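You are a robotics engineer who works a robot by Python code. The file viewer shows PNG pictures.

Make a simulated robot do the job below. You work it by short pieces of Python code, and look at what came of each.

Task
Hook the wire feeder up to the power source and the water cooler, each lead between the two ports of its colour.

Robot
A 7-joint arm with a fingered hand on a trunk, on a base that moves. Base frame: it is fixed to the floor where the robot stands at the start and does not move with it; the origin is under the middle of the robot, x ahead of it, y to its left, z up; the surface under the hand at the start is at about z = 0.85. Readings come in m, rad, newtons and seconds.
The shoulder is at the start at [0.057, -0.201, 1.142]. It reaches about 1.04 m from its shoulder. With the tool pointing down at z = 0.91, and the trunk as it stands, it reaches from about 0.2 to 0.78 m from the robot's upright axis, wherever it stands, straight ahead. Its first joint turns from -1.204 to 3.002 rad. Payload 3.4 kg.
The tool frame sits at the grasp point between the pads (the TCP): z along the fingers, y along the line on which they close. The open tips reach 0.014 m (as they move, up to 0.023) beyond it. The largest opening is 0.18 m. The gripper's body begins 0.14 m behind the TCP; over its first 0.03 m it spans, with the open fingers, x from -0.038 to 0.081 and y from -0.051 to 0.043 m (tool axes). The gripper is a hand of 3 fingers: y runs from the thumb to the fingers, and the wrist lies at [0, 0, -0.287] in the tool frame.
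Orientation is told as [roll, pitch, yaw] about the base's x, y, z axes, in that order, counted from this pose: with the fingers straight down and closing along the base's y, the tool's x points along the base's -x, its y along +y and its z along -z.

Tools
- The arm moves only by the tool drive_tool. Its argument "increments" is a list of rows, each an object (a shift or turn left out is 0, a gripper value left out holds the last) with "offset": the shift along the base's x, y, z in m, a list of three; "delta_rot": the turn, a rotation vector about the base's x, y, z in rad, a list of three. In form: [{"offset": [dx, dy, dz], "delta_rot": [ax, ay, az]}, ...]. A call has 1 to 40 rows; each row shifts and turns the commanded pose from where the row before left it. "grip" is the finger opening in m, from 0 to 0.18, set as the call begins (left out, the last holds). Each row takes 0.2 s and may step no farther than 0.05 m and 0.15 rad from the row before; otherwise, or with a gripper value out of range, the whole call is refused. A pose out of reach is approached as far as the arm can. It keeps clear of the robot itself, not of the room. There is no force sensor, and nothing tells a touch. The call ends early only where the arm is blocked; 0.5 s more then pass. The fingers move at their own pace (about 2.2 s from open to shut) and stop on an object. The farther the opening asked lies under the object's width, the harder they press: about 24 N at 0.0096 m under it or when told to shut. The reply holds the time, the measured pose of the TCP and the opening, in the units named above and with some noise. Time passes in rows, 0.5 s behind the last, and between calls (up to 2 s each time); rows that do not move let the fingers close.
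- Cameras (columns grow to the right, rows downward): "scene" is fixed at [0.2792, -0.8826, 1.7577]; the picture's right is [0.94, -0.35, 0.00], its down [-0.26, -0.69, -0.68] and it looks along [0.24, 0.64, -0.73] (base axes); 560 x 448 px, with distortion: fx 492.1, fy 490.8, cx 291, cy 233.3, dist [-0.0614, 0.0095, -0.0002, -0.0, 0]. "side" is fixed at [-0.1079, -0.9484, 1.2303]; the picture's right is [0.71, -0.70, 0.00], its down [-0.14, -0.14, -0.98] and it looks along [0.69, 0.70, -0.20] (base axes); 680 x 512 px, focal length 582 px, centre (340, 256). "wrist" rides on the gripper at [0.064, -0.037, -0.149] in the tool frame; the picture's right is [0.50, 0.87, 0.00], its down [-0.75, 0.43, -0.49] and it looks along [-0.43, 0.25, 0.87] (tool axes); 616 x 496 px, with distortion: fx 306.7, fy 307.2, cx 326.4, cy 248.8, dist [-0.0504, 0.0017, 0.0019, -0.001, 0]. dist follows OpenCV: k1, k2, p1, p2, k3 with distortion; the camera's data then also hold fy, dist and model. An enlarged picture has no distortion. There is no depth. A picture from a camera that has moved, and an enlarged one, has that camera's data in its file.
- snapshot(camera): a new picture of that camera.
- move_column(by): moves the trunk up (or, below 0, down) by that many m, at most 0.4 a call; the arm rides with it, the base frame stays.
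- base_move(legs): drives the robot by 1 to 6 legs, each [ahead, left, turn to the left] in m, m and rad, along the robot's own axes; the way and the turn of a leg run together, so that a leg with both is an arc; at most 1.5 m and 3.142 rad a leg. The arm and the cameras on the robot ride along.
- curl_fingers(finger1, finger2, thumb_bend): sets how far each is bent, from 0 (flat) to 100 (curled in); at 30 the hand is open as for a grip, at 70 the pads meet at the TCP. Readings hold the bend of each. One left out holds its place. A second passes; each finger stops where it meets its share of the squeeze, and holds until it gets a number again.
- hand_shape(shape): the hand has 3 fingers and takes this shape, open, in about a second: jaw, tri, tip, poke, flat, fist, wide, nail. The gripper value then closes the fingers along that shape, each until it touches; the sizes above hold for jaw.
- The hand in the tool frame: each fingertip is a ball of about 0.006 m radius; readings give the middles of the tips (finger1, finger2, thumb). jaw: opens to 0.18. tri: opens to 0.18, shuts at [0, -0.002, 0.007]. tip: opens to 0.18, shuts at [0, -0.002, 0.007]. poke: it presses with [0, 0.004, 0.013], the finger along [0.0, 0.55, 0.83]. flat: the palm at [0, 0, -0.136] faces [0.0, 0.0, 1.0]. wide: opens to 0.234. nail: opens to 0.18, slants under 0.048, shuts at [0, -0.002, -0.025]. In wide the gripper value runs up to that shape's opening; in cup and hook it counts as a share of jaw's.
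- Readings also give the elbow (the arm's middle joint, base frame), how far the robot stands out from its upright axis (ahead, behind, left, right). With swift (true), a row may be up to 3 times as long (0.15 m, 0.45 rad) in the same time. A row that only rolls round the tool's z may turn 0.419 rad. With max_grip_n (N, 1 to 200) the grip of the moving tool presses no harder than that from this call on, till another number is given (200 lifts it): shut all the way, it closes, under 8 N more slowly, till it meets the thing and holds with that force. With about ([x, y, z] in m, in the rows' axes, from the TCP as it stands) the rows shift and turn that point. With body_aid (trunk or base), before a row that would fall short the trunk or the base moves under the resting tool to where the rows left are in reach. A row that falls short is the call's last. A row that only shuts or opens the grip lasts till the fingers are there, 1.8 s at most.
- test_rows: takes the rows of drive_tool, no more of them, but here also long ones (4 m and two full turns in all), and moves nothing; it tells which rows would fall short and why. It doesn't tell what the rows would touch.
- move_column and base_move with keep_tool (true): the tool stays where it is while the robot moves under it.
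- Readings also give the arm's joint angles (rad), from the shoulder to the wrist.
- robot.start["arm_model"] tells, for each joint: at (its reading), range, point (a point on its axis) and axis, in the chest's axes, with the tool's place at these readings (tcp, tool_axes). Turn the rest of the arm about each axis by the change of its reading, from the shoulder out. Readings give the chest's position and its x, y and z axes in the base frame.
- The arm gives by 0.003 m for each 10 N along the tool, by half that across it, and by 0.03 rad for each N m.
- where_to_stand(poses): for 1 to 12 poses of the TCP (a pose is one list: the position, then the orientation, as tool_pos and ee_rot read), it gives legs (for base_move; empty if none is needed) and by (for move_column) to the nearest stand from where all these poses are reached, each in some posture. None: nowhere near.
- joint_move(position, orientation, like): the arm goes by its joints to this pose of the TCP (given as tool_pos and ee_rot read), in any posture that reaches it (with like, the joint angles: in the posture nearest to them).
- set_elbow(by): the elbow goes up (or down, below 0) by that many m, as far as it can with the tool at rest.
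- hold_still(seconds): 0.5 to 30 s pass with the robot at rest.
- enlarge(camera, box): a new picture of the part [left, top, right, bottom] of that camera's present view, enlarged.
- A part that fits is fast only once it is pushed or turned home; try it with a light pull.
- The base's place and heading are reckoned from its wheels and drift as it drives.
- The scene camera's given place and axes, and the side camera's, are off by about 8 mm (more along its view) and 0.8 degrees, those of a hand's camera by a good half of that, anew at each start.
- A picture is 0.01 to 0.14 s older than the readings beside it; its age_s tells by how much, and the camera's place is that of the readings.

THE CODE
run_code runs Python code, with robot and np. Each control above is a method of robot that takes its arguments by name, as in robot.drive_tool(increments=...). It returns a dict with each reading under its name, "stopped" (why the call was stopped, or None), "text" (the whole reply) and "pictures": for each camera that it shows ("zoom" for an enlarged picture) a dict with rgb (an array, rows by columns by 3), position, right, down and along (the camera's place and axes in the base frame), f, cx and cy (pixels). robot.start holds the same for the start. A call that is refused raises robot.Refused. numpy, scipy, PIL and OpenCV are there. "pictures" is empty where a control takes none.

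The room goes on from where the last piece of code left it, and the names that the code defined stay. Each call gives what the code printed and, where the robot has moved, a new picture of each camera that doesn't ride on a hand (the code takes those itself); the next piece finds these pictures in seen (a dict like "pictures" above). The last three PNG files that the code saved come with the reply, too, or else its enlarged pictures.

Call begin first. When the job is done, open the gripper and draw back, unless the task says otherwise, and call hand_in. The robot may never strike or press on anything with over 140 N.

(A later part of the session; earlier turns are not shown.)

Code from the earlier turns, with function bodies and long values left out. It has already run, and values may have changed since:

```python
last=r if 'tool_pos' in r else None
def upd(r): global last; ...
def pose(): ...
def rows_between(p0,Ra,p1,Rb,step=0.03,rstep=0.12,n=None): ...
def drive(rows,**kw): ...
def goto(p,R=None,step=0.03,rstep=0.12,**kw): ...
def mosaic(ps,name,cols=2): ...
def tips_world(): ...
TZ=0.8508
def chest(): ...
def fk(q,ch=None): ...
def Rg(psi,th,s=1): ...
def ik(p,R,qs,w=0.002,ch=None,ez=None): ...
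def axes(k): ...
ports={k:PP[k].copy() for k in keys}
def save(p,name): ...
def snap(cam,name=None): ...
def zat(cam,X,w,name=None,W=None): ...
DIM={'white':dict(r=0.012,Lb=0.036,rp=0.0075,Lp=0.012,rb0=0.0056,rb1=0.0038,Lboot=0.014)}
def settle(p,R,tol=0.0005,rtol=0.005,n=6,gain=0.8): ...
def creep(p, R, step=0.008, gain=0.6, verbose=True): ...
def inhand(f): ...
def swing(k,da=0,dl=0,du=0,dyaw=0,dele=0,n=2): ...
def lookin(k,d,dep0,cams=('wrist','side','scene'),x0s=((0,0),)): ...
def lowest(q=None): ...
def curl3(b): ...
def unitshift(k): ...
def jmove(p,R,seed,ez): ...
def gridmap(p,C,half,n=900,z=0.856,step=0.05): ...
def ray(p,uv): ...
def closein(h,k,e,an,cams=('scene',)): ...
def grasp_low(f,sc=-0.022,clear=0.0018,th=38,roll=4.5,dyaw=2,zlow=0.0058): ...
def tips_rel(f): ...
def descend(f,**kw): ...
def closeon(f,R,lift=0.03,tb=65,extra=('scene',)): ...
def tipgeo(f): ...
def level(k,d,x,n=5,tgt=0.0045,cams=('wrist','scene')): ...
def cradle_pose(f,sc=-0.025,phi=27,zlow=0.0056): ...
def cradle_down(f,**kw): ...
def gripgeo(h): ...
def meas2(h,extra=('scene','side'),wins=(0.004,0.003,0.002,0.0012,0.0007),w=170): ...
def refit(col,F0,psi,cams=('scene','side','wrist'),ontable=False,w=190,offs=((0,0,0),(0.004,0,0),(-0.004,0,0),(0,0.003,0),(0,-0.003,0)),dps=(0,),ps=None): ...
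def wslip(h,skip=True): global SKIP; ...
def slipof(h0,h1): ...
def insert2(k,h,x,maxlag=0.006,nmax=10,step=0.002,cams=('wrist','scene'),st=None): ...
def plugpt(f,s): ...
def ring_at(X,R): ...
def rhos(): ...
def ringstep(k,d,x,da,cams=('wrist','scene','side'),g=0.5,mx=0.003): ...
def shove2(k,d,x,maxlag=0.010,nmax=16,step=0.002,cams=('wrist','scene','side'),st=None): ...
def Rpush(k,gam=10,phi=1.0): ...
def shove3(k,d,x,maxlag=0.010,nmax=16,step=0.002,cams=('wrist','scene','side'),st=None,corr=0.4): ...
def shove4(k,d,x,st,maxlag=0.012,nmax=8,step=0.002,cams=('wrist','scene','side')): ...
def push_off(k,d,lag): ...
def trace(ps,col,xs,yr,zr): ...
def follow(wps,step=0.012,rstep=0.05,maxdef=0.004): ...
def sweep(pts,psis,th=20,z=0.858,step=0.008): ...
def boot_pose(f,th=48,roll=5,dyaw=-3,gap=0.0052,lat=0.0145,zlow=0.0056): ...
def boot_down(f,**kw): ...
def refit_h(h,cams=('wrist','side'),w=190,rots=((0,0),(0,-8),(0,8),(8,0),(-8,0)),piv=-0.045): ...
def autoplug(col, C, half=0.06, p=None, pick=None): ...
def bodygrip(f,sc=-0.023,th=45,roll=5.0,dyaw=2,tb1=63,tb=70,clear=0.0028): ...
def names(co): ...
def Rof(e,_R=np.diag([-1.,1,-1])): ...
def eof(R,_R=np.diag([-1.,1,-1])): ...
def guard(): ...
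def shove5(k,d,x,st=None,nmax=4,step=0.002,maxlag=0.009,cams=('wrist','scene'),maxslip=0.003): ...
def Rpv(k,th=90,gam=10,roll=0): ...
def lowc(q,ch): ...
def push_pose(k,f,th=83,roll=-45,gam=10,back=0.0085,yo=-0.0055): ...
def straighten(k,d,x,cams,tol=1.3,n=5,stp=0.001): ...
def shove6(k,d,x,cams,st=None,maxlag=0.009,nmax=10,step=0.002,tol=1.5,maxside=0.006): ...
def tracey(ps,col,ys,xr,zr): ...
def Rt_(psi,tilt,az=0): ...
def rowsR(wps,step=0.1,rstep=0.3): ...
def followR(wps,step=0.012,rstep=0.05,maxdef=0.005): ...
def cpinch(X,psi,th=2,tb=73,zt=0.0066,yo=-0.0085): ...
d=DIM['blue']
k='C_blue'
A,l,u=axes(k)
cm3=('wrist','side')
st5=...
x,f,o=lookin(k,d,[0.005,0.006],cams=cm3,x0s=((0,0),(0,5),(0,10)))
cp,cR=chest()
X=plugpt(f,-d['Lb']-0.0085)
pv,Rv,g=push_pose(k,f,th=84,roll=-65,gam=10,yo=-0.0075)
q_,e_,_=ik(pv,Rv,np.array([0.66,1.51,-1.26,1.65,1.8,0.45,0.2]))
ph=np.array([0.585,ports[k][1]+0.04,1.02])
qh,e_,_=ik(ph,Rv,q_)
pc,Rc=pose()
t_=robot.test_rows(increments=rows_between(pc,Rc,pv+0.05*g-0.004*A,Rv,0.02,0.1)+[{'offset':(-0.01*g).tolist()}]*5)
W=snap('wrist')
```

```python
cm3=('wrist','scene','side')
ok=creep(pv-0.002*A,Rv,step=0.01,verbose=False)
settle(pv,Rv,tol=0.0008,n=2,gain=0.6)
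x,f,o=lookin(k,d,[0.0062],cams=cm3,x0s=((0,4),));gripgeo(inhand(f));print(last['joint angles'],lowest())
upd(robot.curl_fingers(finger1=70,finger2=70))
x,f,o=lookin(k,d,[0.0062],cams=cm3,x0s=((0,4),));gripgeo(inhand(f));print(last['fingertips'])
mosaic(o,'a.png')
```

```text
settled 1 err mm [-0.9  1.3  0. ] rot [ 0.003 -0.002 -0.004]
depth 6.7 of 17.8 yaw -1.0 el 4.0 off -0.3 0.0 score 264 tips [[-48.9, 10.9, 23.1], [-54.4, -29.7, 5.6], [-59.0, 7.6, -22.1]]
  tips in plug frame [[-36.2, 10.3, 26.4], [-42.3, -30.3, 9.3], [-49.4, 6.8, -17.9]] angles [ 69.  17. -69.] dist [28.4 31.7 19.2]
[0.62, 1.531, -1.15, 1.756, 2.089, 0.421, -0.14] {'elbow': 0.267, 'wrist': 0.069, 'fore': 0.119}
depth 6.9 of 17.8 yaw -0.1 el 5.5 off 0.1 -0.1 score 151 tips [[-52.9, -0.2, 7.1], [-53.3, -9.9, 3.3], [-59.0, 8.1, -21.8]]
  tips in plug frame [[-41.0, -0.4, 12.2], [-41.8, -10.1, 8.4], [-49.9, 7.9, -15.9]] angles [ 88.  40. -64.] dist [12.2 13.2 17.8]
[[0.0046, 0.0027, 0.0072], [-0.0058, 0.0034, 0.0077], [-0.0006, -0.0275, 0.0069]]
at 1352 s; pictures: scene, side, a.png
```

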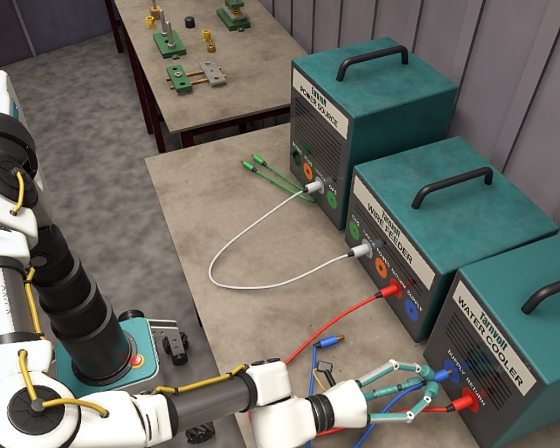

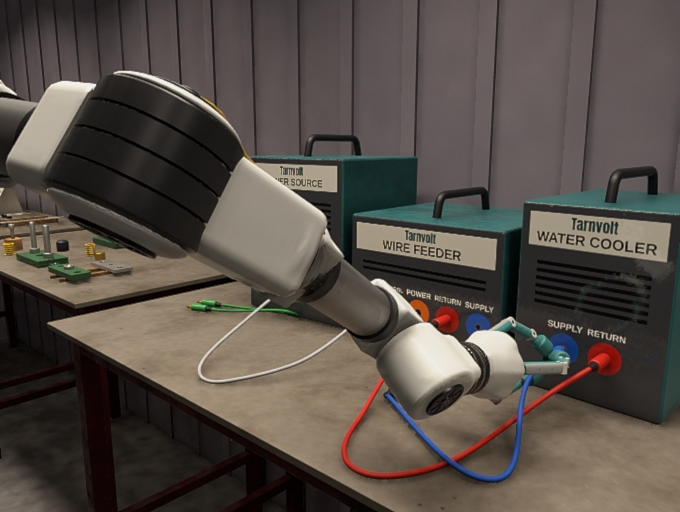

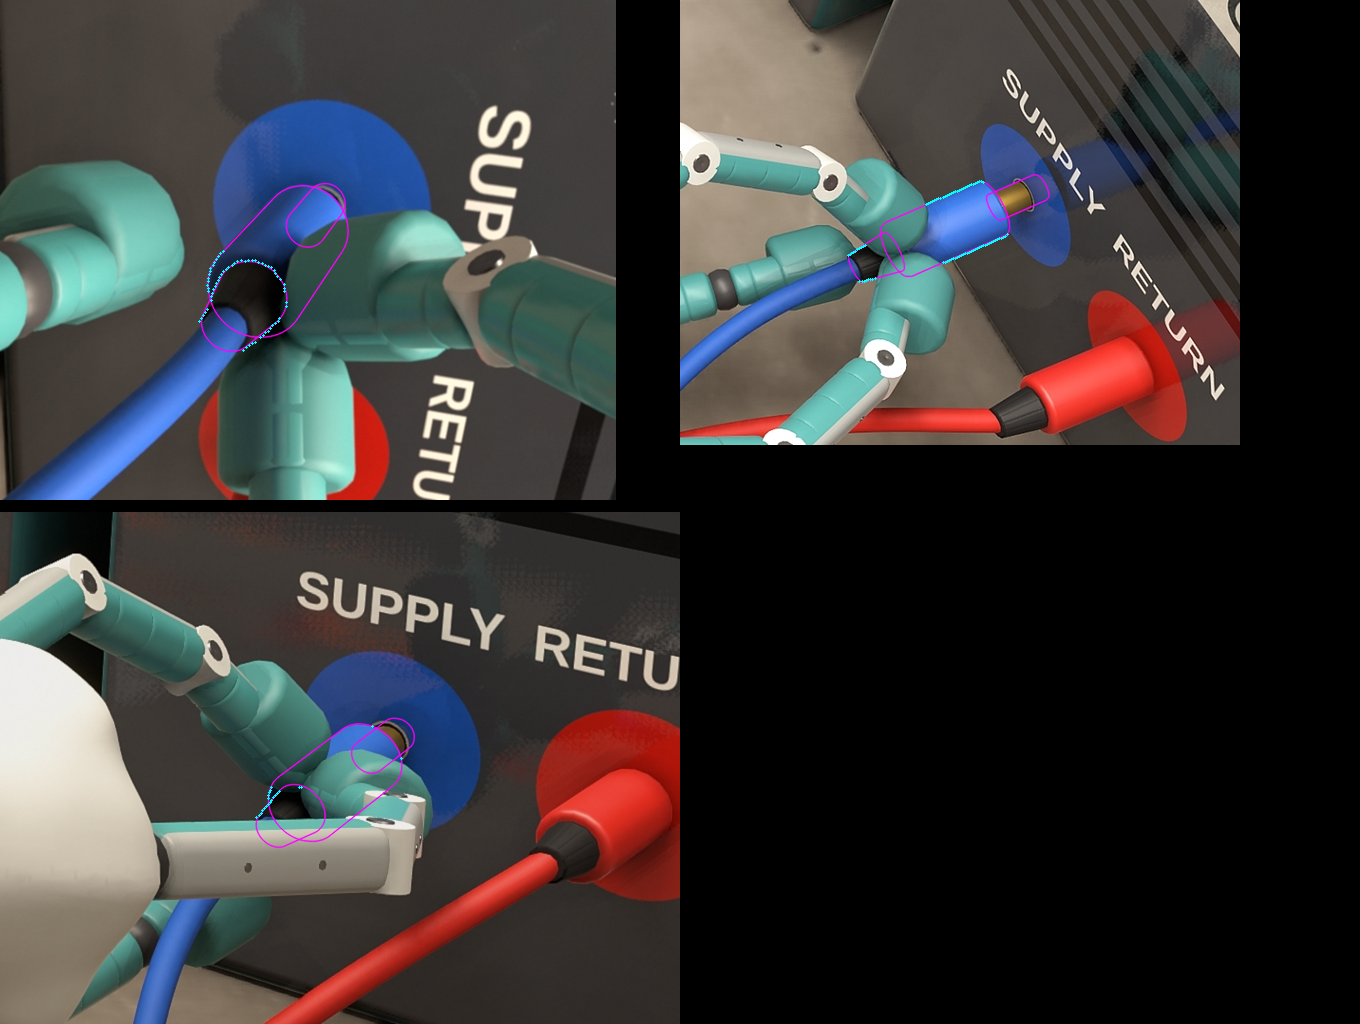

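```python
swing(k,da=-0.0015,du=0.0035,n=2)
upd(robot.curl_fingers(thumb_bend=66))
upd(robot.curl_fingers(thumb_bend=71))
x,f,o1=lookin(k,d,[0.0062],cams=cm3,x0s=((0,0),(0,3),(0,-3)));gripgeo(inhand(f));print(last['fingertips'],last['bend'])
x,o,st=shove6(k,d,x,cm3,nmax=5)
mosaic(o1[:1]+o,'a.png')
```

```text
depth 9.5 of 17.8 yaw 3.7 el -0.6 off -0.2 -0.1 score 90 tips [[-54.8, 2.2, 10.9], [-55.4, -11.1, 8.2], [-53.6, 2.8, -6.0]]
  tips in plug frame [[-46.3, 6.0, 10.4], [-47.7, -7.3, 7.7], [-45.0, 6.5, -6.5]] angles [ 60.  47. -45.] dist [12.  10.6  9.2]
[[0.0061, 0.0025, 0.007], [-0.0071, 0.0058, 0.0072], [-0.0003, -0.0125, 0.0116]] [70.0, 69.0, 70.0]
depth 6.3 of 17.8 yaw 3.1 el 1.7 off 0.1 0.0 score 111 tips [[-54.5, 2.6, 11.0], [-55.3, -10.1, 6.6], [-54.1, 3.9, -6.8]]
  tips in plug frame [[-42.5, 5.5, 12.5], [-44.1, -7.2, 8.2], [-42.5, 6.7, -5.3]] angles [ 66.  49. -38.] dist [13.7 10.9  8.6]
      cmd 0.7 armlag 0.4 total lag 3.8 side [ 1.2 -0.2] [[6, 2, 7], [-7, 4, 7], [0, -14, 11]]
depth 6.3 of 17.8 yaw 0.4 el 1.3 off -0.3 -0.1 score 111 tips [[-55.0, 4.7, 11.7], [-56.2, -6.9, 6.1], [-54.5, 6.0, -6.1]]
  tips in plug frame [[-43.2, 5.5, 13.0], [-44.6, -6.2, 7.5], [-43.1, 6.7, -4.8]] angles [ 67.  50. -36.] dist [14.1  9.7  8.3]
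      cmd 1.3 armlag 1.5 total lag 4.5 side [2.2 0.4] [[6, 2, 7], [-7, 2, 7], [0, -14, 11]]
depth 7.6 of 17.8 yaw 3.3 el -0.8 off 0.3 0.1 score 86 tips [[-51.9, 4.6, 11.3], [-50.5, -7.7, 8.8], [-51.5, 5.1, -4.0]]
  tips in plug frame [[-41.5, 7.2, 10.5], [-40.8, -5.1, 8.0], [-40.9, 7.7, -4.8]] angles [ 56.  57. -32.] dist [12.7  9.5  9.1]
      cmd 3.3 armlag 0.4 total lag 5.2 side [2.2 0.4] [[6, 2, 7], [-6, 6, 9], [0, -11, 10]]
depth 11.1 of 17.8 yaw 1.9 el -0.5 off 0.2 0.1 score 93 tips [[-51.6, 4.8, 11.2], [-50.5, -8.2, 8.1], [-51.4, 5.9, -6.3]]
  tips in plug frame [[-44.8, 6.3, 10.7], [-44.1, -6.7, 7.6], [-44.5, 7.4, -6.8]] angles [ 60.  48. -43.] dist [12.4 10.1 10. ]
      cmd 4.0 armlag 0.8 total lag 2.4 side [3.4 0.1] [[6, 2, 7], [-7, 6, 9], [0, -13, 11]]
depth 12.4 of 17.8 yaw -0.6 el 0.1 off -0.2 -0.0 score 88 tips [[-51.0, 6.8, 10.5], [-51.1, -5.4, 7.5], [-50.9, 7.8, -7.0]]
  tips in plug frame [[-45.7, 6.4, 10.6], [-45.6, -5.7, 7.6], [-45.5, 7.5, -6.9]] angles [ 59.  53. -42.] dist [12.4  9.5 10.2]
      cmd 6.0 armlag 2.2 total lag 3.1 side [ 4.1 -0.1] [[6, 2, 7], [-6, 5, 8], [0, -13, 11]]
at 1359 s; pictures: scene, side, a.png
```

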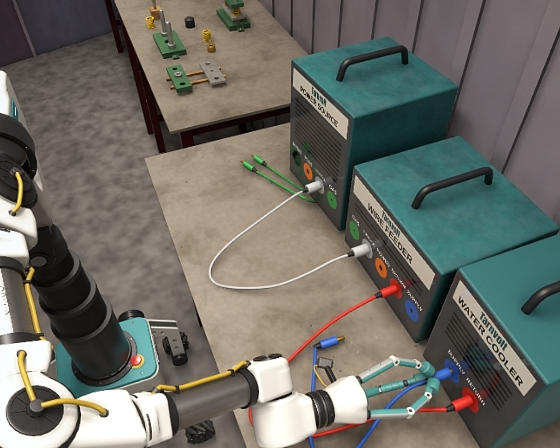

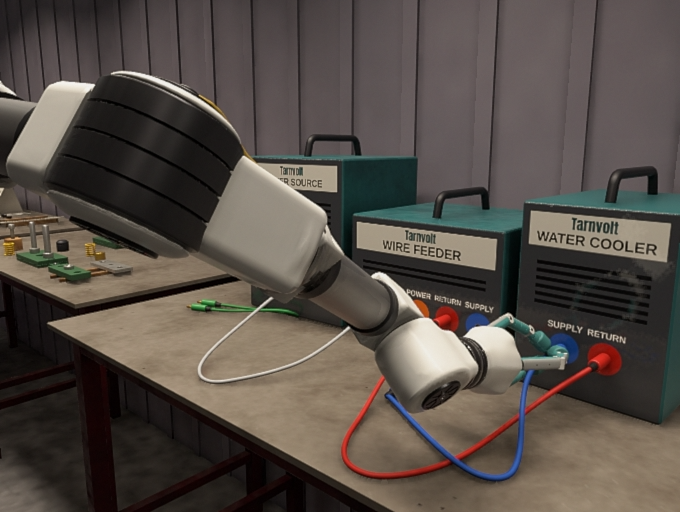

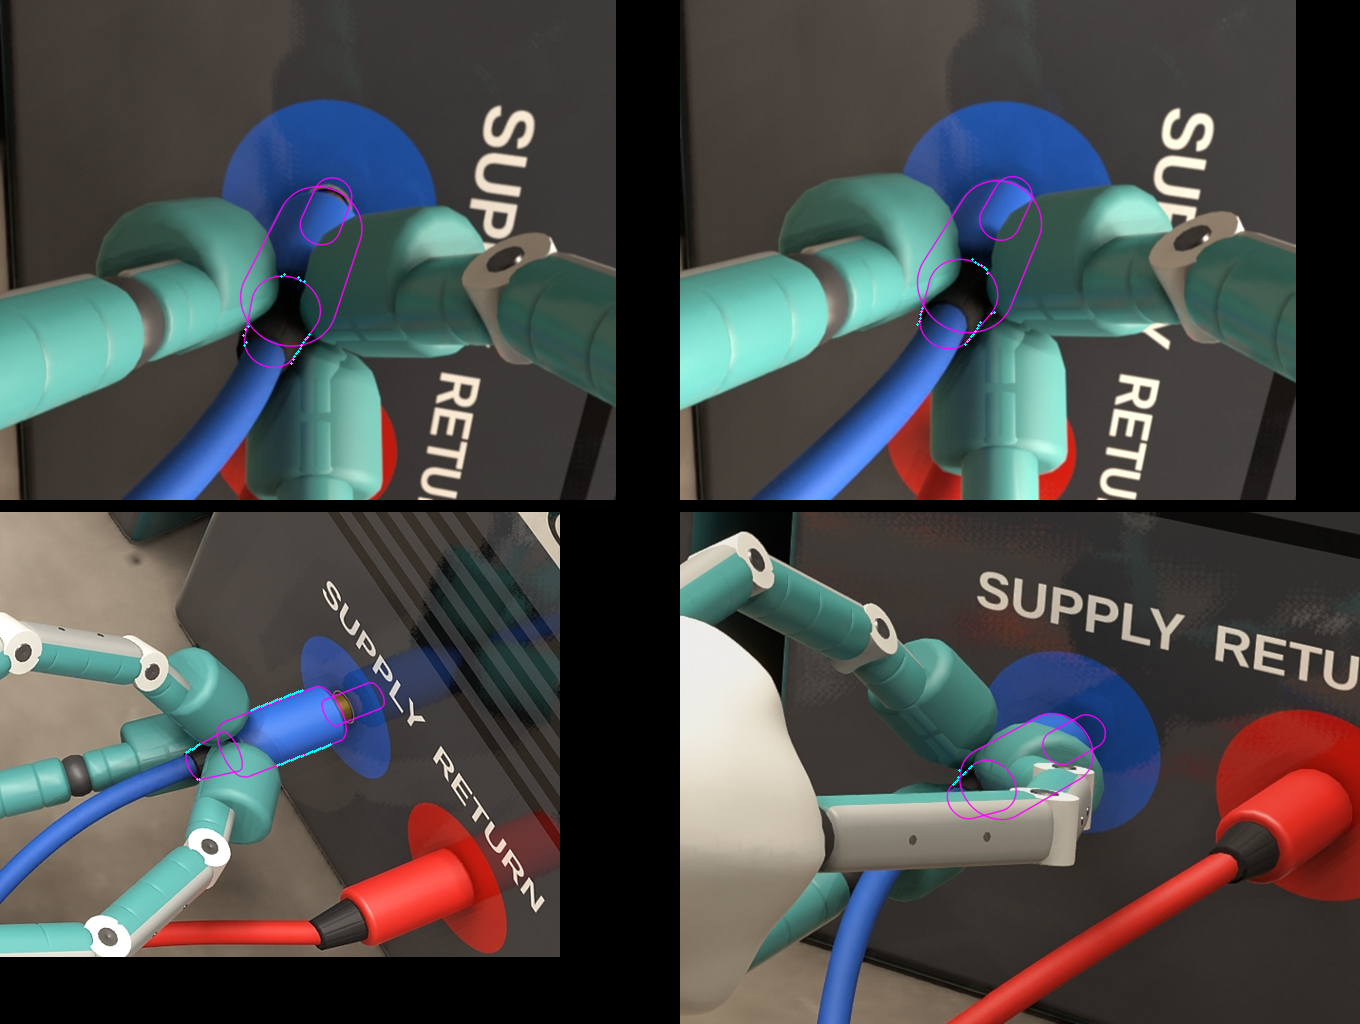

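```python
st['d0']=0.0062
x,o,st=shove6(k,d,x,cm3,st=st,nmax=7,maxside=0.005)
mosaic(o,'a.png')
```

```text
depth 12.5 of 17.8 yaw 0.1 el 0.6 off 0.4 0.0 score 91 tips [[-50.7, 6.5, 10.3], [-50.8, -5.7, 7.3], [-50.6, 7.5, -7.2]]
  tips in plug frame [[-45.3, 6.2, 10.8], [-45.4, -6.0, 7.8], [-45.3, 7.3, -6.7]] angles [ 60.  53. -43.] dist [12.4  9.8  9.9]
      cmd 8.0 armlag 3.9 total lag 1.7 side [ 4.1 -0.1] [[6, 2, 7], [-6, 5, 8], [0, -13, 11]]
no disc
depth 11.3 of 17.8 yaw -0.7 el 1.4 off -0.1 -0.1 score 96 tips [[-49.4, 7.3, 11.0], [-48.9, -5.4, 6.3], [-49.2, 9.0, -7.0]]
  tips in plug frame [[-42.7, 6.8, 12.3], [-42.2, -5.9, 7.6], [-42.9, 8.5, -5.7]] angles [ 61.  52. -34.] dist [14.1  9.6 10.2]
      cmd 10.0 armlag 4.6 total lag 4.9 side [ 4.1 -0.1] [[6, 2, 7], [-7, 4, 9], [0, -14, 11]]
depth 13.7 of 17.8 yaw 0.6 el 0.6 off 0.3 0.1 score 92 tips [[-47.4, 5.1, 11.4], [-47.1, -6.5, 8.4], [-47.2, 6.1, -6.1]]
  tips in plug frame [[-43.2, 5.4, 11.8], [-43.0, -6.2, 8.8], [-43.1, 6.3, -5.7]] angles [ 65.  55. -42.] dist [12.9 10.8  8.5]
      cmd 12.0 armlag 4.7 total lag 4.5 side [3.9 0.4] [[6, 2, 7], [-6, 5, 8], [0, -13, 11]]
depth 14.4 of 17.8 yaw 1.3 el 0.4 off 0.2 0.0 score 93 tips [[-46.7, 4.8, 11.2], [-48.1, -7.4, 8.2], [-46.4, 5.8, -6.3]]
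  tips in plug frame [[-43.0, 5.6, 11.5], [-44.8, -6.5, 8.5], [-42.9, 6.6, -6.0]] angles [ 64.  53. -42.] dist [12.8 10.7  8.9]
      cmd 14.0 armlag 5.9 total lag 5.8 side [3.9 0.4] [[6, 2, 7], [-6, 5, 6], [0, -13, 11]]
no disc
depth 14.6 of 17.8 yaw -0.0 el 1.7 off -0.2 -0.1 score 88 tips [[-44.8, 5.6, 11.8], [-45.7, -6.8, 8.1], [-43.7, 6.6, -6.6]]
  tips in plug frame [[-41.3, 5.8, 13.2], [-42.2, -6.6, 9.5], [-40.7, 6.8, -5.2]] angles [ 66.  55. -38.] dist [14.4 11.6  8.5]
      cmd 16.0 armlag 6.1 total lag 7.6 side [3.9 0.4] [[6, 2, 7], [-7, 4, 7], [0, -14, 12]]
no disc
depth 17.6 of 17.8 yaw -0.1 el 1.2 off -0.4 -0.1 score 100 tips [[-42.9, 4.9, 11.9], [-43.8, -7.4, 8.3], [-41.8, 6.0, -6.4]]
  tips in plug frame [[-42.5, 5.3, 13.0], [-43.4, -7.1, 9.3], [-41.8, 6.3, -5.4]] angles [ 68.  53. -40.] dist [14.  11.7  8.3]
      cmd 18.0 armlag 6.2 total lag 6.6 side [3.9 1. ] [[6, 2, 7], [-7, 4, 7], [0, -14, 12]]
no disc
depth 17.8 of 17.8 yaw -0.1 el 1.3 off -0.4 -0.1 score 97 tips [[-42.9, 4.8, 12.0], [-43.8, -7.5, 8.4], [-41.8, 5.9, -6.3]]
  tips in plug frame [[-42.7, 5.2, 13.1], [-43.6, -7.1, 9.5], [-42.0, 6.3, -5.3]] angles [ 68.  53. -40.] dist [14.1 11.8  8.2]
      cmd 20.0 armlag 8.2 total lag 8.4 side [3.9 1. ] [[6, 2, 7], [-7, 4, 7], [0, -14, 12]]
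at 1364 s; pictures: scene, side, a.png
```

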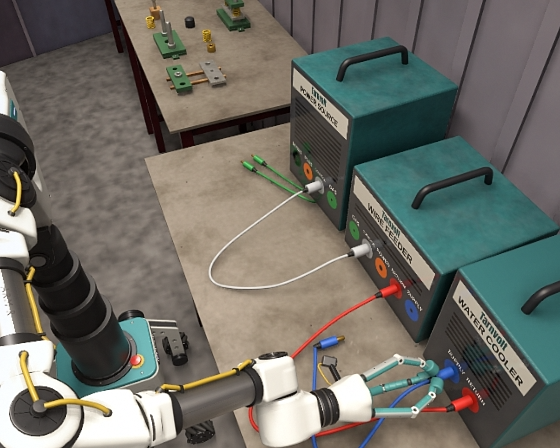

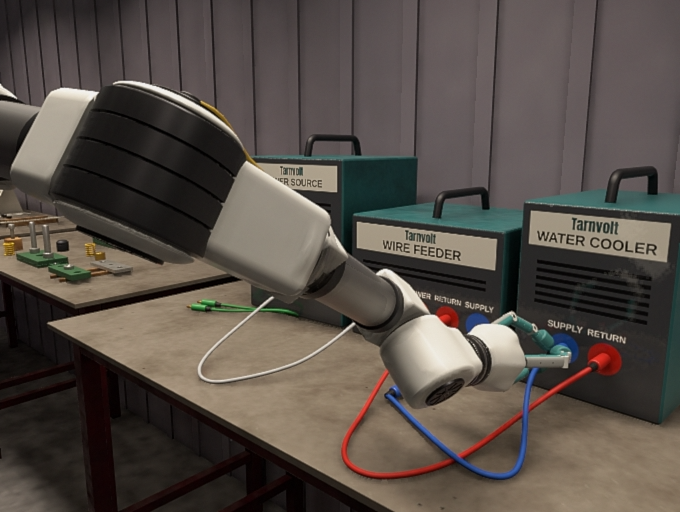

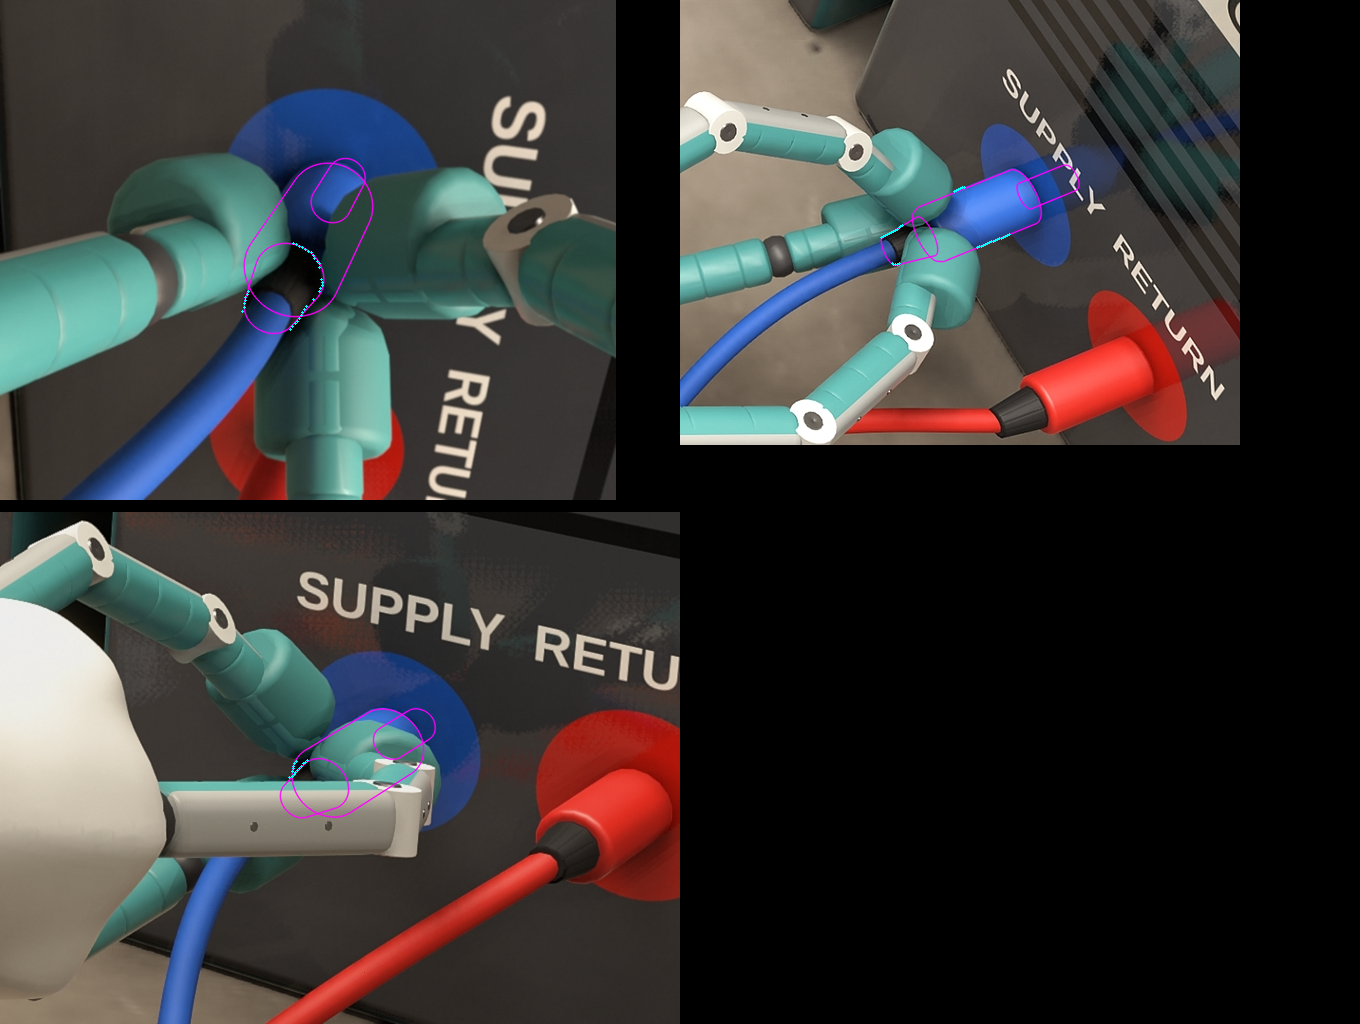

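```python
def let_go(k,d,st,g,cams=('wrist','scene','side')):
    A,l,u=axes(k)
    swing(k,da=-max(st['lag']-0.002,0),n=3)
    upd(robot.curl_fingers(thumb_bend=61));upd(robot.curl_fingers(finger1=61,finger2=61))
    swing(k,da=-0.008,dl=-0.5*st['side'][0],du=-0.5*st['side'][1],n=2)
    drive([{'offset':(-0.002*A+0.011*g).tolist()}]*5+[{'offset':(-0.004*A+0.012*u).tolist()}]*3)
    x,f,o=lookin(k,d,[d['Lp']-0.002,d['Lp']-0.0005],cams=cams);print('unit shift',unitshift(k))
    return x,o
x,o=let_go(k,d,st,g)
mosaic(o,'a.png')
```

```text
no disc
depth 16.3 of 17.8 yaw -0.3 el -0.3 off -0.1 0.0 score 158 tips [[-66.8, 57.6, 95.6], [-70.8, 17.7, 77.4], [-76.8, 55.6, 50.5]]
unit shift [-0.  0. -0.]
at 1371 s; pictures: scene, side, a.png
```

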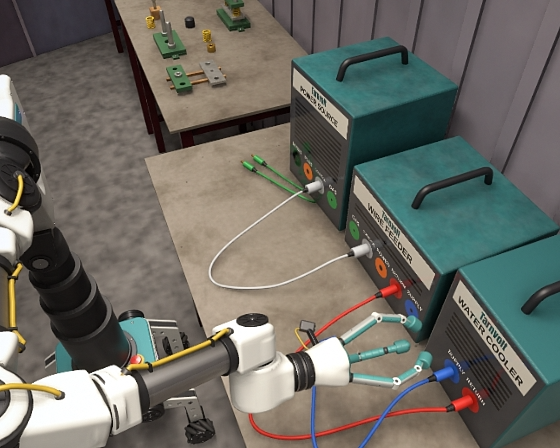

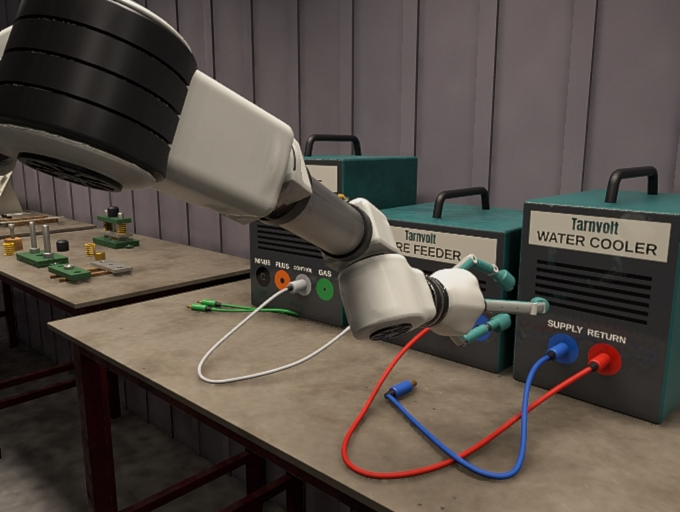

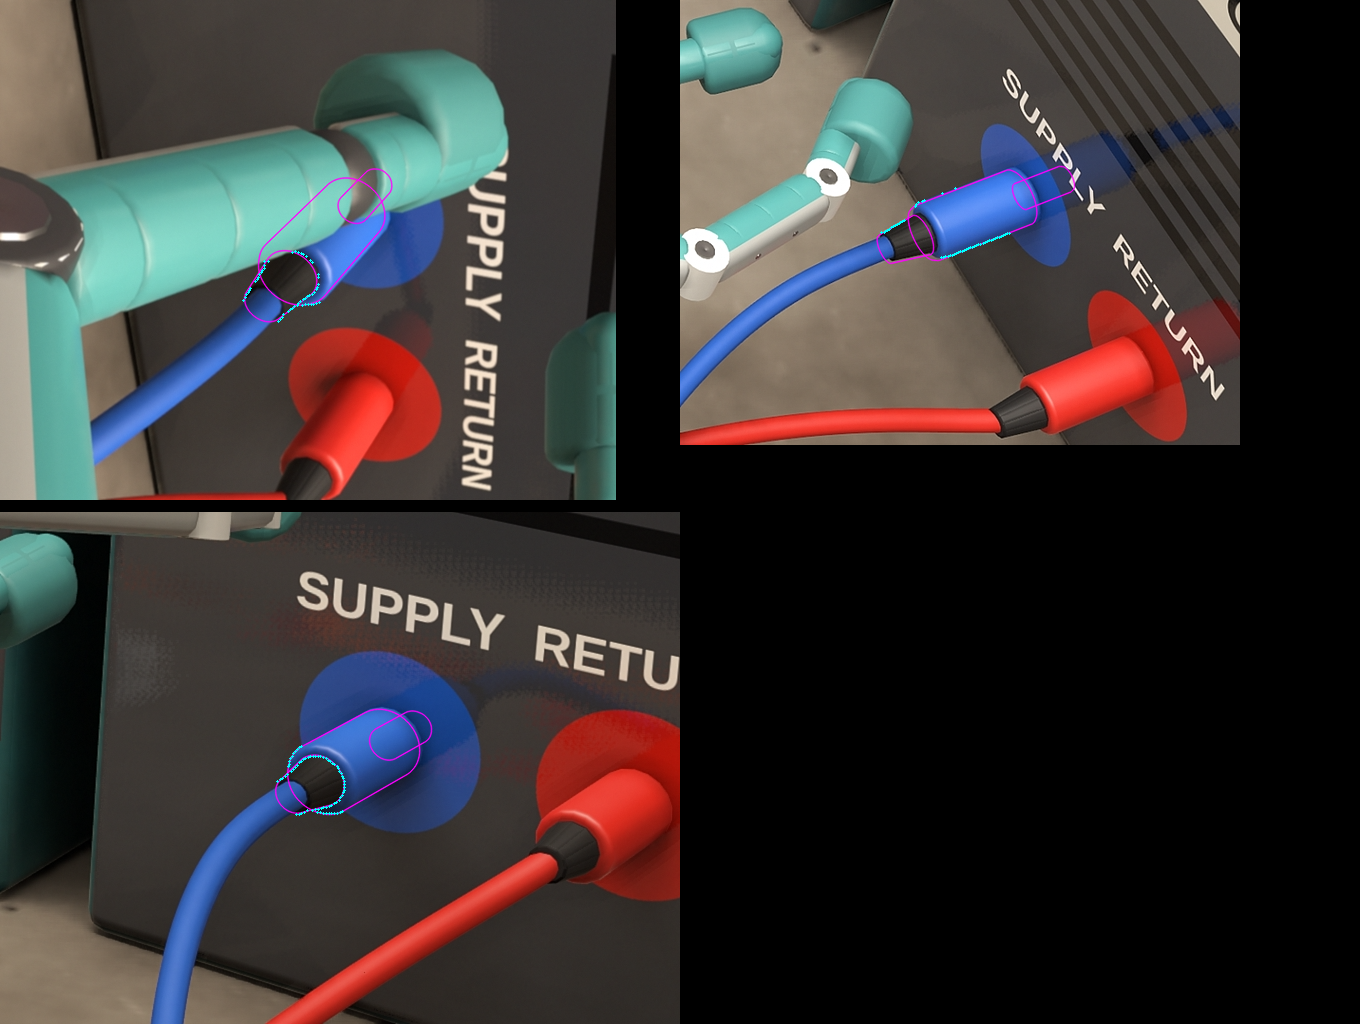

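```python
ims=[]
for kk,col in (('C_blue','blue'),('C_red','red'),('F_red','red')):
    for cc in (('scene','side'),('scene',)):
        x_,f_,o_=lookin(kk,DIM[col],[0.016,0.0175],cams=cc)
ims=[zat('scene',ports['C_blue']-[0.012,0,0],50),zat('scene',ports['C_red']-[0.012,0,0],50)]
mosaic(ims,'a.png')
```

```text
depth 18.3 of 17.8 yaw -0.5 el 1.1 off 0.5 0.1 score 164 tips [[-66.8, 57.6, 95.6], [-70.8, 17.7, 77.4], [-76.8, 55.6, 50.5]]
depth 17.3 of 17.8 yaw 0.1 el -3.8 off -0.3 -0.0 score 104 tips [[-66.8, 57.6, 95.6], [-70.8, 17.7, 77.4], [-76.8, 55.6, 50.5]]
depth 17.7 of 17.8 yaw -0.0 el 0.7 off 0.5 0.1 score 140 tips [[-66.7, 117.7, 96.0], [-70.7, 77.9, 77.8], [-76.7, 115.8, 50.9]]
depth 16.2 of 17.8 yaw 1.1 el -6.2 off -0.1 -0.0 score 95 tips [[-66.7, 117.7, 96.0], [-70.7, 77.9, 77.8], [-76.7, 115.8, 50.9]]
depth 18.9 of 17.8 yaw -0.9 el 3.1 off 0.1 0.0 score 103 tips [[-69.5, -143.7, 94.9], [-75.3, -183.4, 76.7], [-79.7, -145.2, 49.8]]
depth 16.2 of 17.8 yaw 3.9 el -5.0 off 0.4 0.2 score 110 tips [[-69.5, -143.7, 94.9], [-75.3, -183.4, 76.7], [-79.7, -145.2, 49.8]]
at 1371 s; pictures: a.png
```

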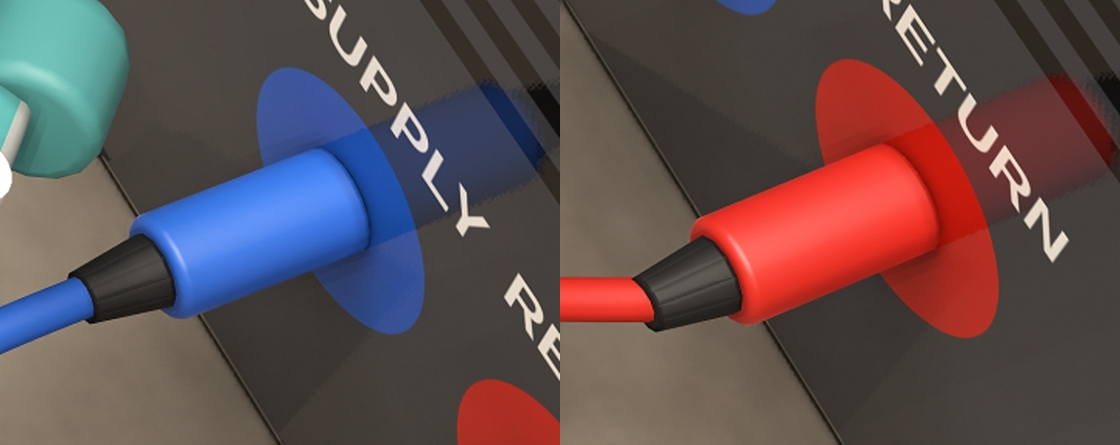

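```python
goto([0.57,-0.50,1.05],step=0.03)
upd(robot.move_column(by=0.07,keep_tool=True));print(last['chest position'])
jmove([0.54,-0.46,1.04],Rg(8,30),[0.1,1.05,-0.4,2.0,0.7,-1.2,2.1],1.15)
upd(robot.curl_fingers(finger1=70,finger2=70,thumb_bend=57.5))
goto([0.52,-0.455,0.975],Rg(8,30),step=0.03)
W=snap('wrist');out=autoplug('blue',[0.53,-0.43,0],half=0.05,p=W)
pw=zat('wrist',[0.53,-0.41,0.89],330);pd_=zat('side',[0.53,-0.42,0.89],170)
tr=trace([pw,pd_],'red',[0.44,0.47,0.50,0.53,0.56,0.59],(-0.47,-0.38),(0.85,0.94))
mosaic([gridmap(W,[0.53,-0.46],0.13,n=650,z=0.858),pd_],'a.png')
```

```text
at [ 0.5717 -0.4998  1.0507] err [0.0017 0.0002 0.0007] rot err 0.004 open 0.0306
[0.0039, -0.0079, 1.3086]
jmove to [ 0.1   1.13  0.1   2.14  1.1  -1.47  1.92] ik 0.0000 clear table 0.139 faces 0.096
[0.5404, -0.4599, 1.0411] [0.887, 1.609, -0.913, 2.182, 1.311, -1.052, 2.084] [0.0443, -0.5855, 1.2974]
at [ 0.5194 -0.454   0.9748] err [-0.0006  0.001  -0.0002] rot err 0.000 open 0.0246
blob [ 0.5192 -0.43    0.8596] axis 160 area 174 [12. 14.]
[ 0.44  -0.437  0.861] 17.2
[ 0.47  -0.426  0.87 ] 17.6
[ 0.5   -0.416  0.88 ] 16.3
[ 0.53  -0.44   0.932] 6.6
[ 0.56  -0.404  0.904] 16.8
[ 0.59  -0.401  0.913] 16.0
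at 1380 s; pictures: scene, side, a.png
```

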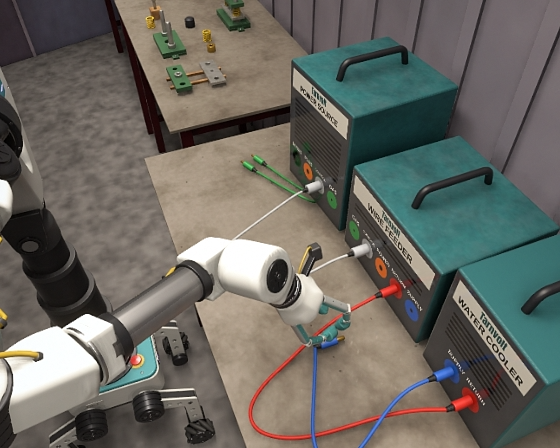

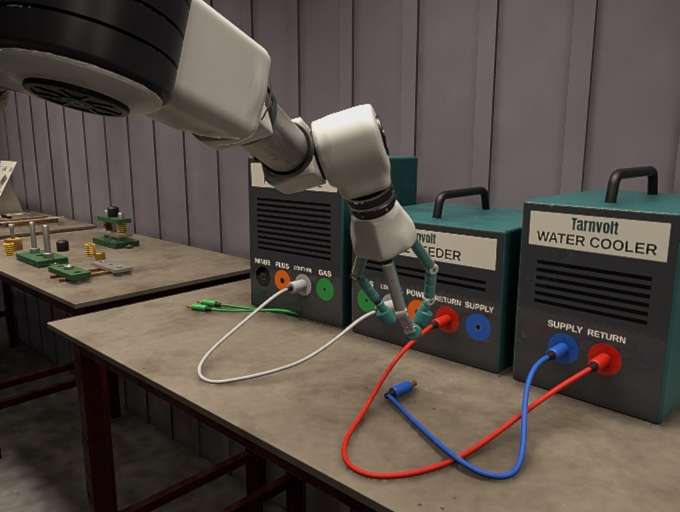

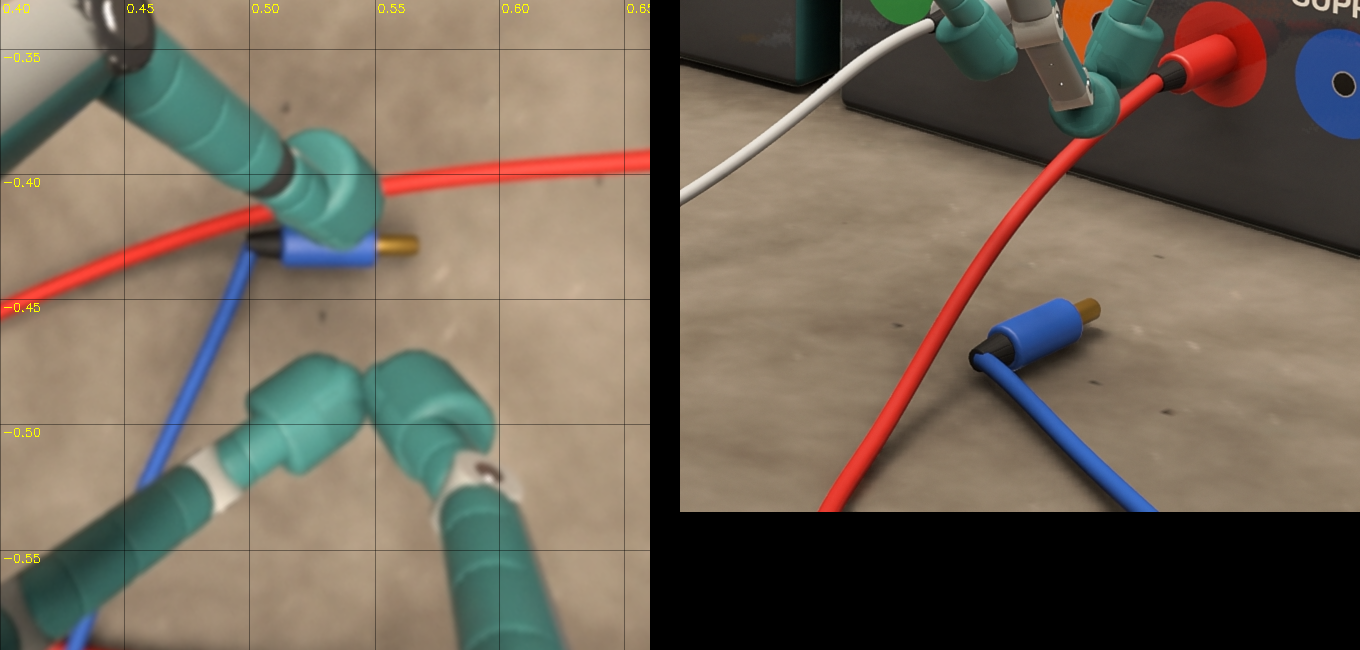

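```python
k='F_blue';A,l,u=axes(k)
goto([0.525,-0.485,0.94],Rg(4,27),step=0.02)
f,o=refit('blue',[0.551,-0.429,TZ+0.0088],0,ontable=True)
pg,Rq=grasp_low(f,sc=-0.022,th=27,roll=2.0,clear=0.0025,zlow=0.0048,dyaw=4)
goto(pg+[0,-0.036,0.05],Rq,step=0.015)
goto(pg+[0,-0.036,0.024],Rq,step=0.008)
goto(pg+[0,0,0.024],Rq,step=0.006)
f,o=refit('blue',f['F'],f['psi'],ontable=True)
mosaic(o+[snap('wrist')],'a.png');print(last['joint angles'],lowest())
```

```text
at [ 0.5261 -0.4851  0.9396] err [ 0.0011 -0.0001 -0.0004] rot err 0.004 open 0.0246
F [ 0.5489 -0.4271  0.8596] psi -0.2 el 0.0 [150, 194, 36] 0.07
at [ 0.5232 -0.4791  0.9137] err [ 0.0004 -0.0022 -0.0022] rot err 0.003 open 0.0246
at [ 0.522  -0.4753  0.8916] err [-0.0008  0.0016  0.0017] rot err 0.004 open 0.0246
at [ 0.5241 -0.4425  0.8909] err [ 0.0013 -0.0016  0.001 ] rot err 0.006 open 0.0245
F [ 0.5493 -0.4268  0.8596] psi -0.6 el 0.1 [84, 128, 219] 0.08
[0.646, 1.48, -1.107, 2.133, 0.857, -0.89, 2.375] {'elbow': 0.311, 'wrist': 0.229, 'fore': 0.221}
at 1384 s; pictures: scene, side, a.png
```

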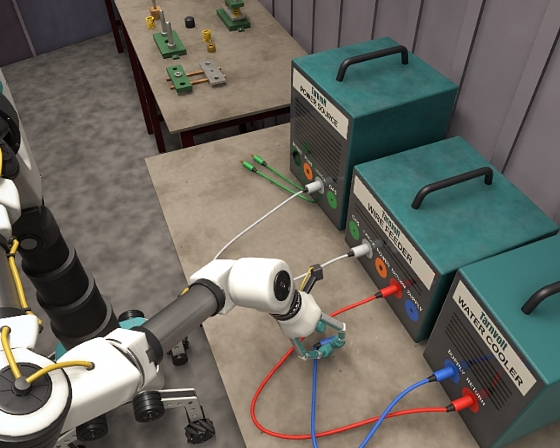

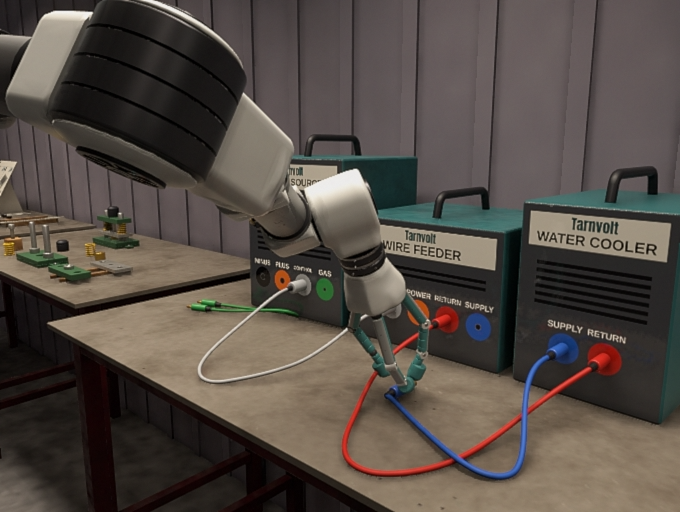

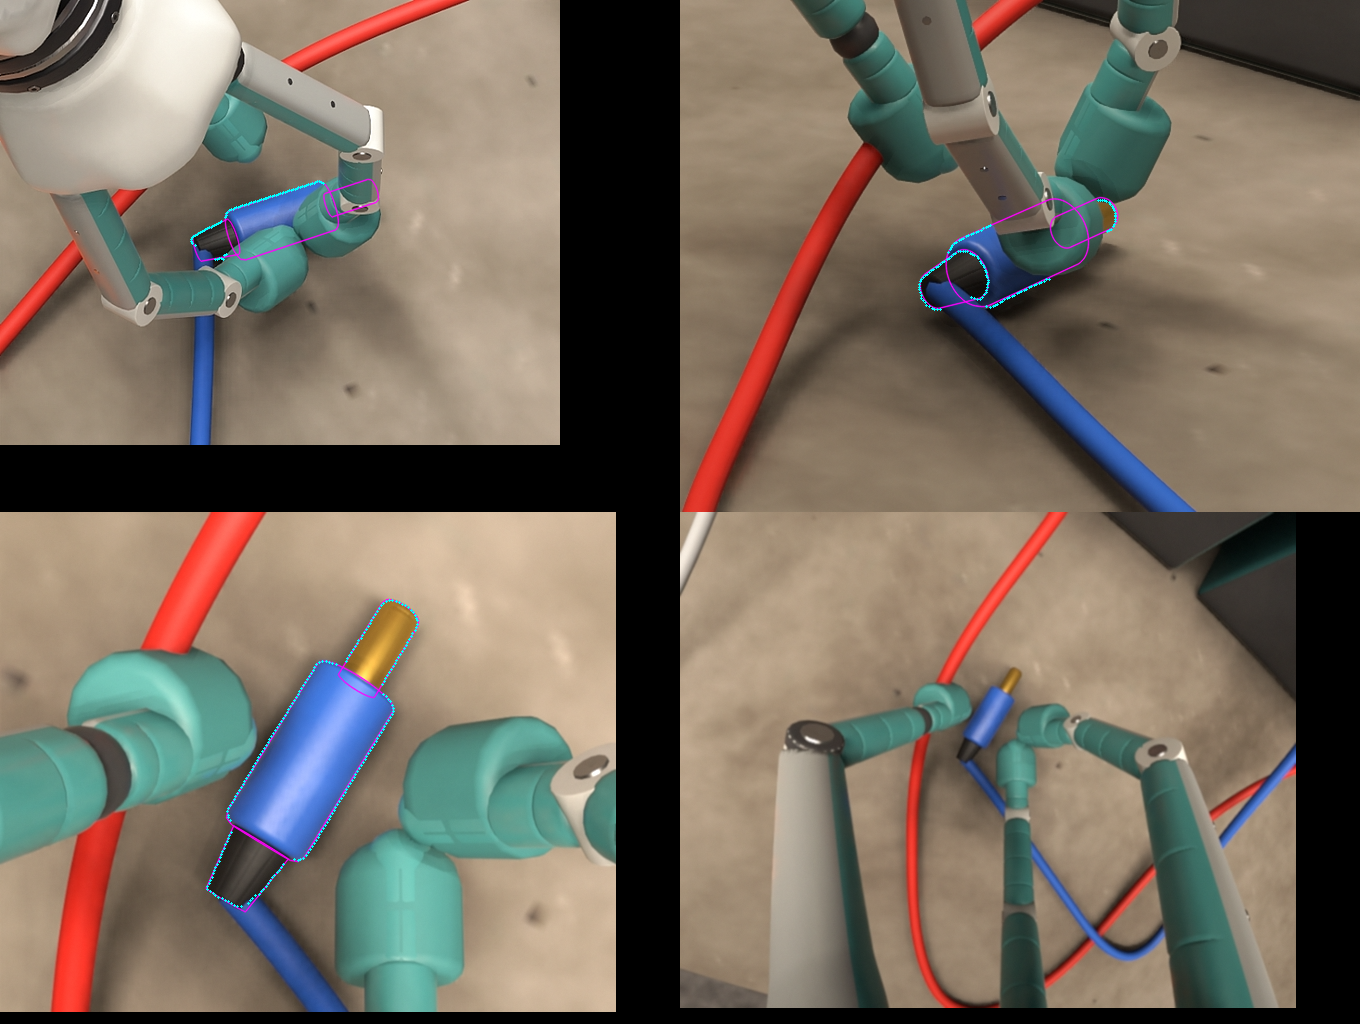

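```python
h,Rq=bodygrip(f,th=27,roll=2.0,dyaw=4,clear=0.0025,sc=-0.023)
drive([{'offset':[0.0005,-0.0005,0.003]}]*3+[{'offset':[0.002,-0.004,0.003]}]*5)
h,f2,o=refit_h(h,cams=('wrist','side','scene'))
mosaic(o,'a.png');print(last['fingertips'],last['bend'])
```

```text
at [ 0.5216 -0.439   0.8922] err [-0.0005  0.0015  0.0003] rot err 0.010 open 0.0245
True [[-18.0, -15.8, 2.8], [-28.1, -17.1, -1.4], [-26.7, 21.7, -1.1]]
settled 0 err mm [-0.  -0.5 -0.1] rot [ 0.003 -0.    -0.001]
tips a,l,u [[-18.0, -15.8, 2.8], [-28.1, -17.1, -1.4], [-26.7, 21.7, -1.1]] [[0.0063, 0.0028, 0.0073], [-0.0047, 0.0032, 0.0065], [-0.0002, -0.0353, 0.0068]] {'elbow': 0.299, 'wrist': 0.204, 'fore': 0.195}
[[-18.0, -16.5, 2.9], [-29.0, -17.3, -2.6], [-25.8, 11.4, -0.6]]
[[-16.9, -15.5, 3.7], [-26.9, -16.3, -1.8], [-25.4, 12.9, -1.2]]
[[0.0071, 0.0031, 0.0072], [-0.0062, 0.0022, 0.0069], [-0.0006, -0.0232, 0.0108]] [70.0, 70.0, 66.0] [[-18.0, -15.4, 5.8], [-30.0, -15.7, -0.0], [-25.2, 10.1, -1.8]]
plug F [ 0.5637 -0.4516  0.8743] psi -3.1 el -7.0 n [152, 26, 86] med 0.08 tilt 34.2 skew 6.3
  tips in plug frame [[-20.5, -14.1, 5.7], [-31.3, -14.7, -0.9], [-25.5, 10.3, -6.1]] angles [ 22.  -3. -31.] dist [15.3 14.7 12. ]
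[[0.0071, 0.0023, 0.0074], [-0.0055, 0.0013, 0.0069], [-0.0007, -0.0231, 0.0149]] [70.0, 71.0, 69.0]
at 1394 s; pictures: scene, side, a.png
```

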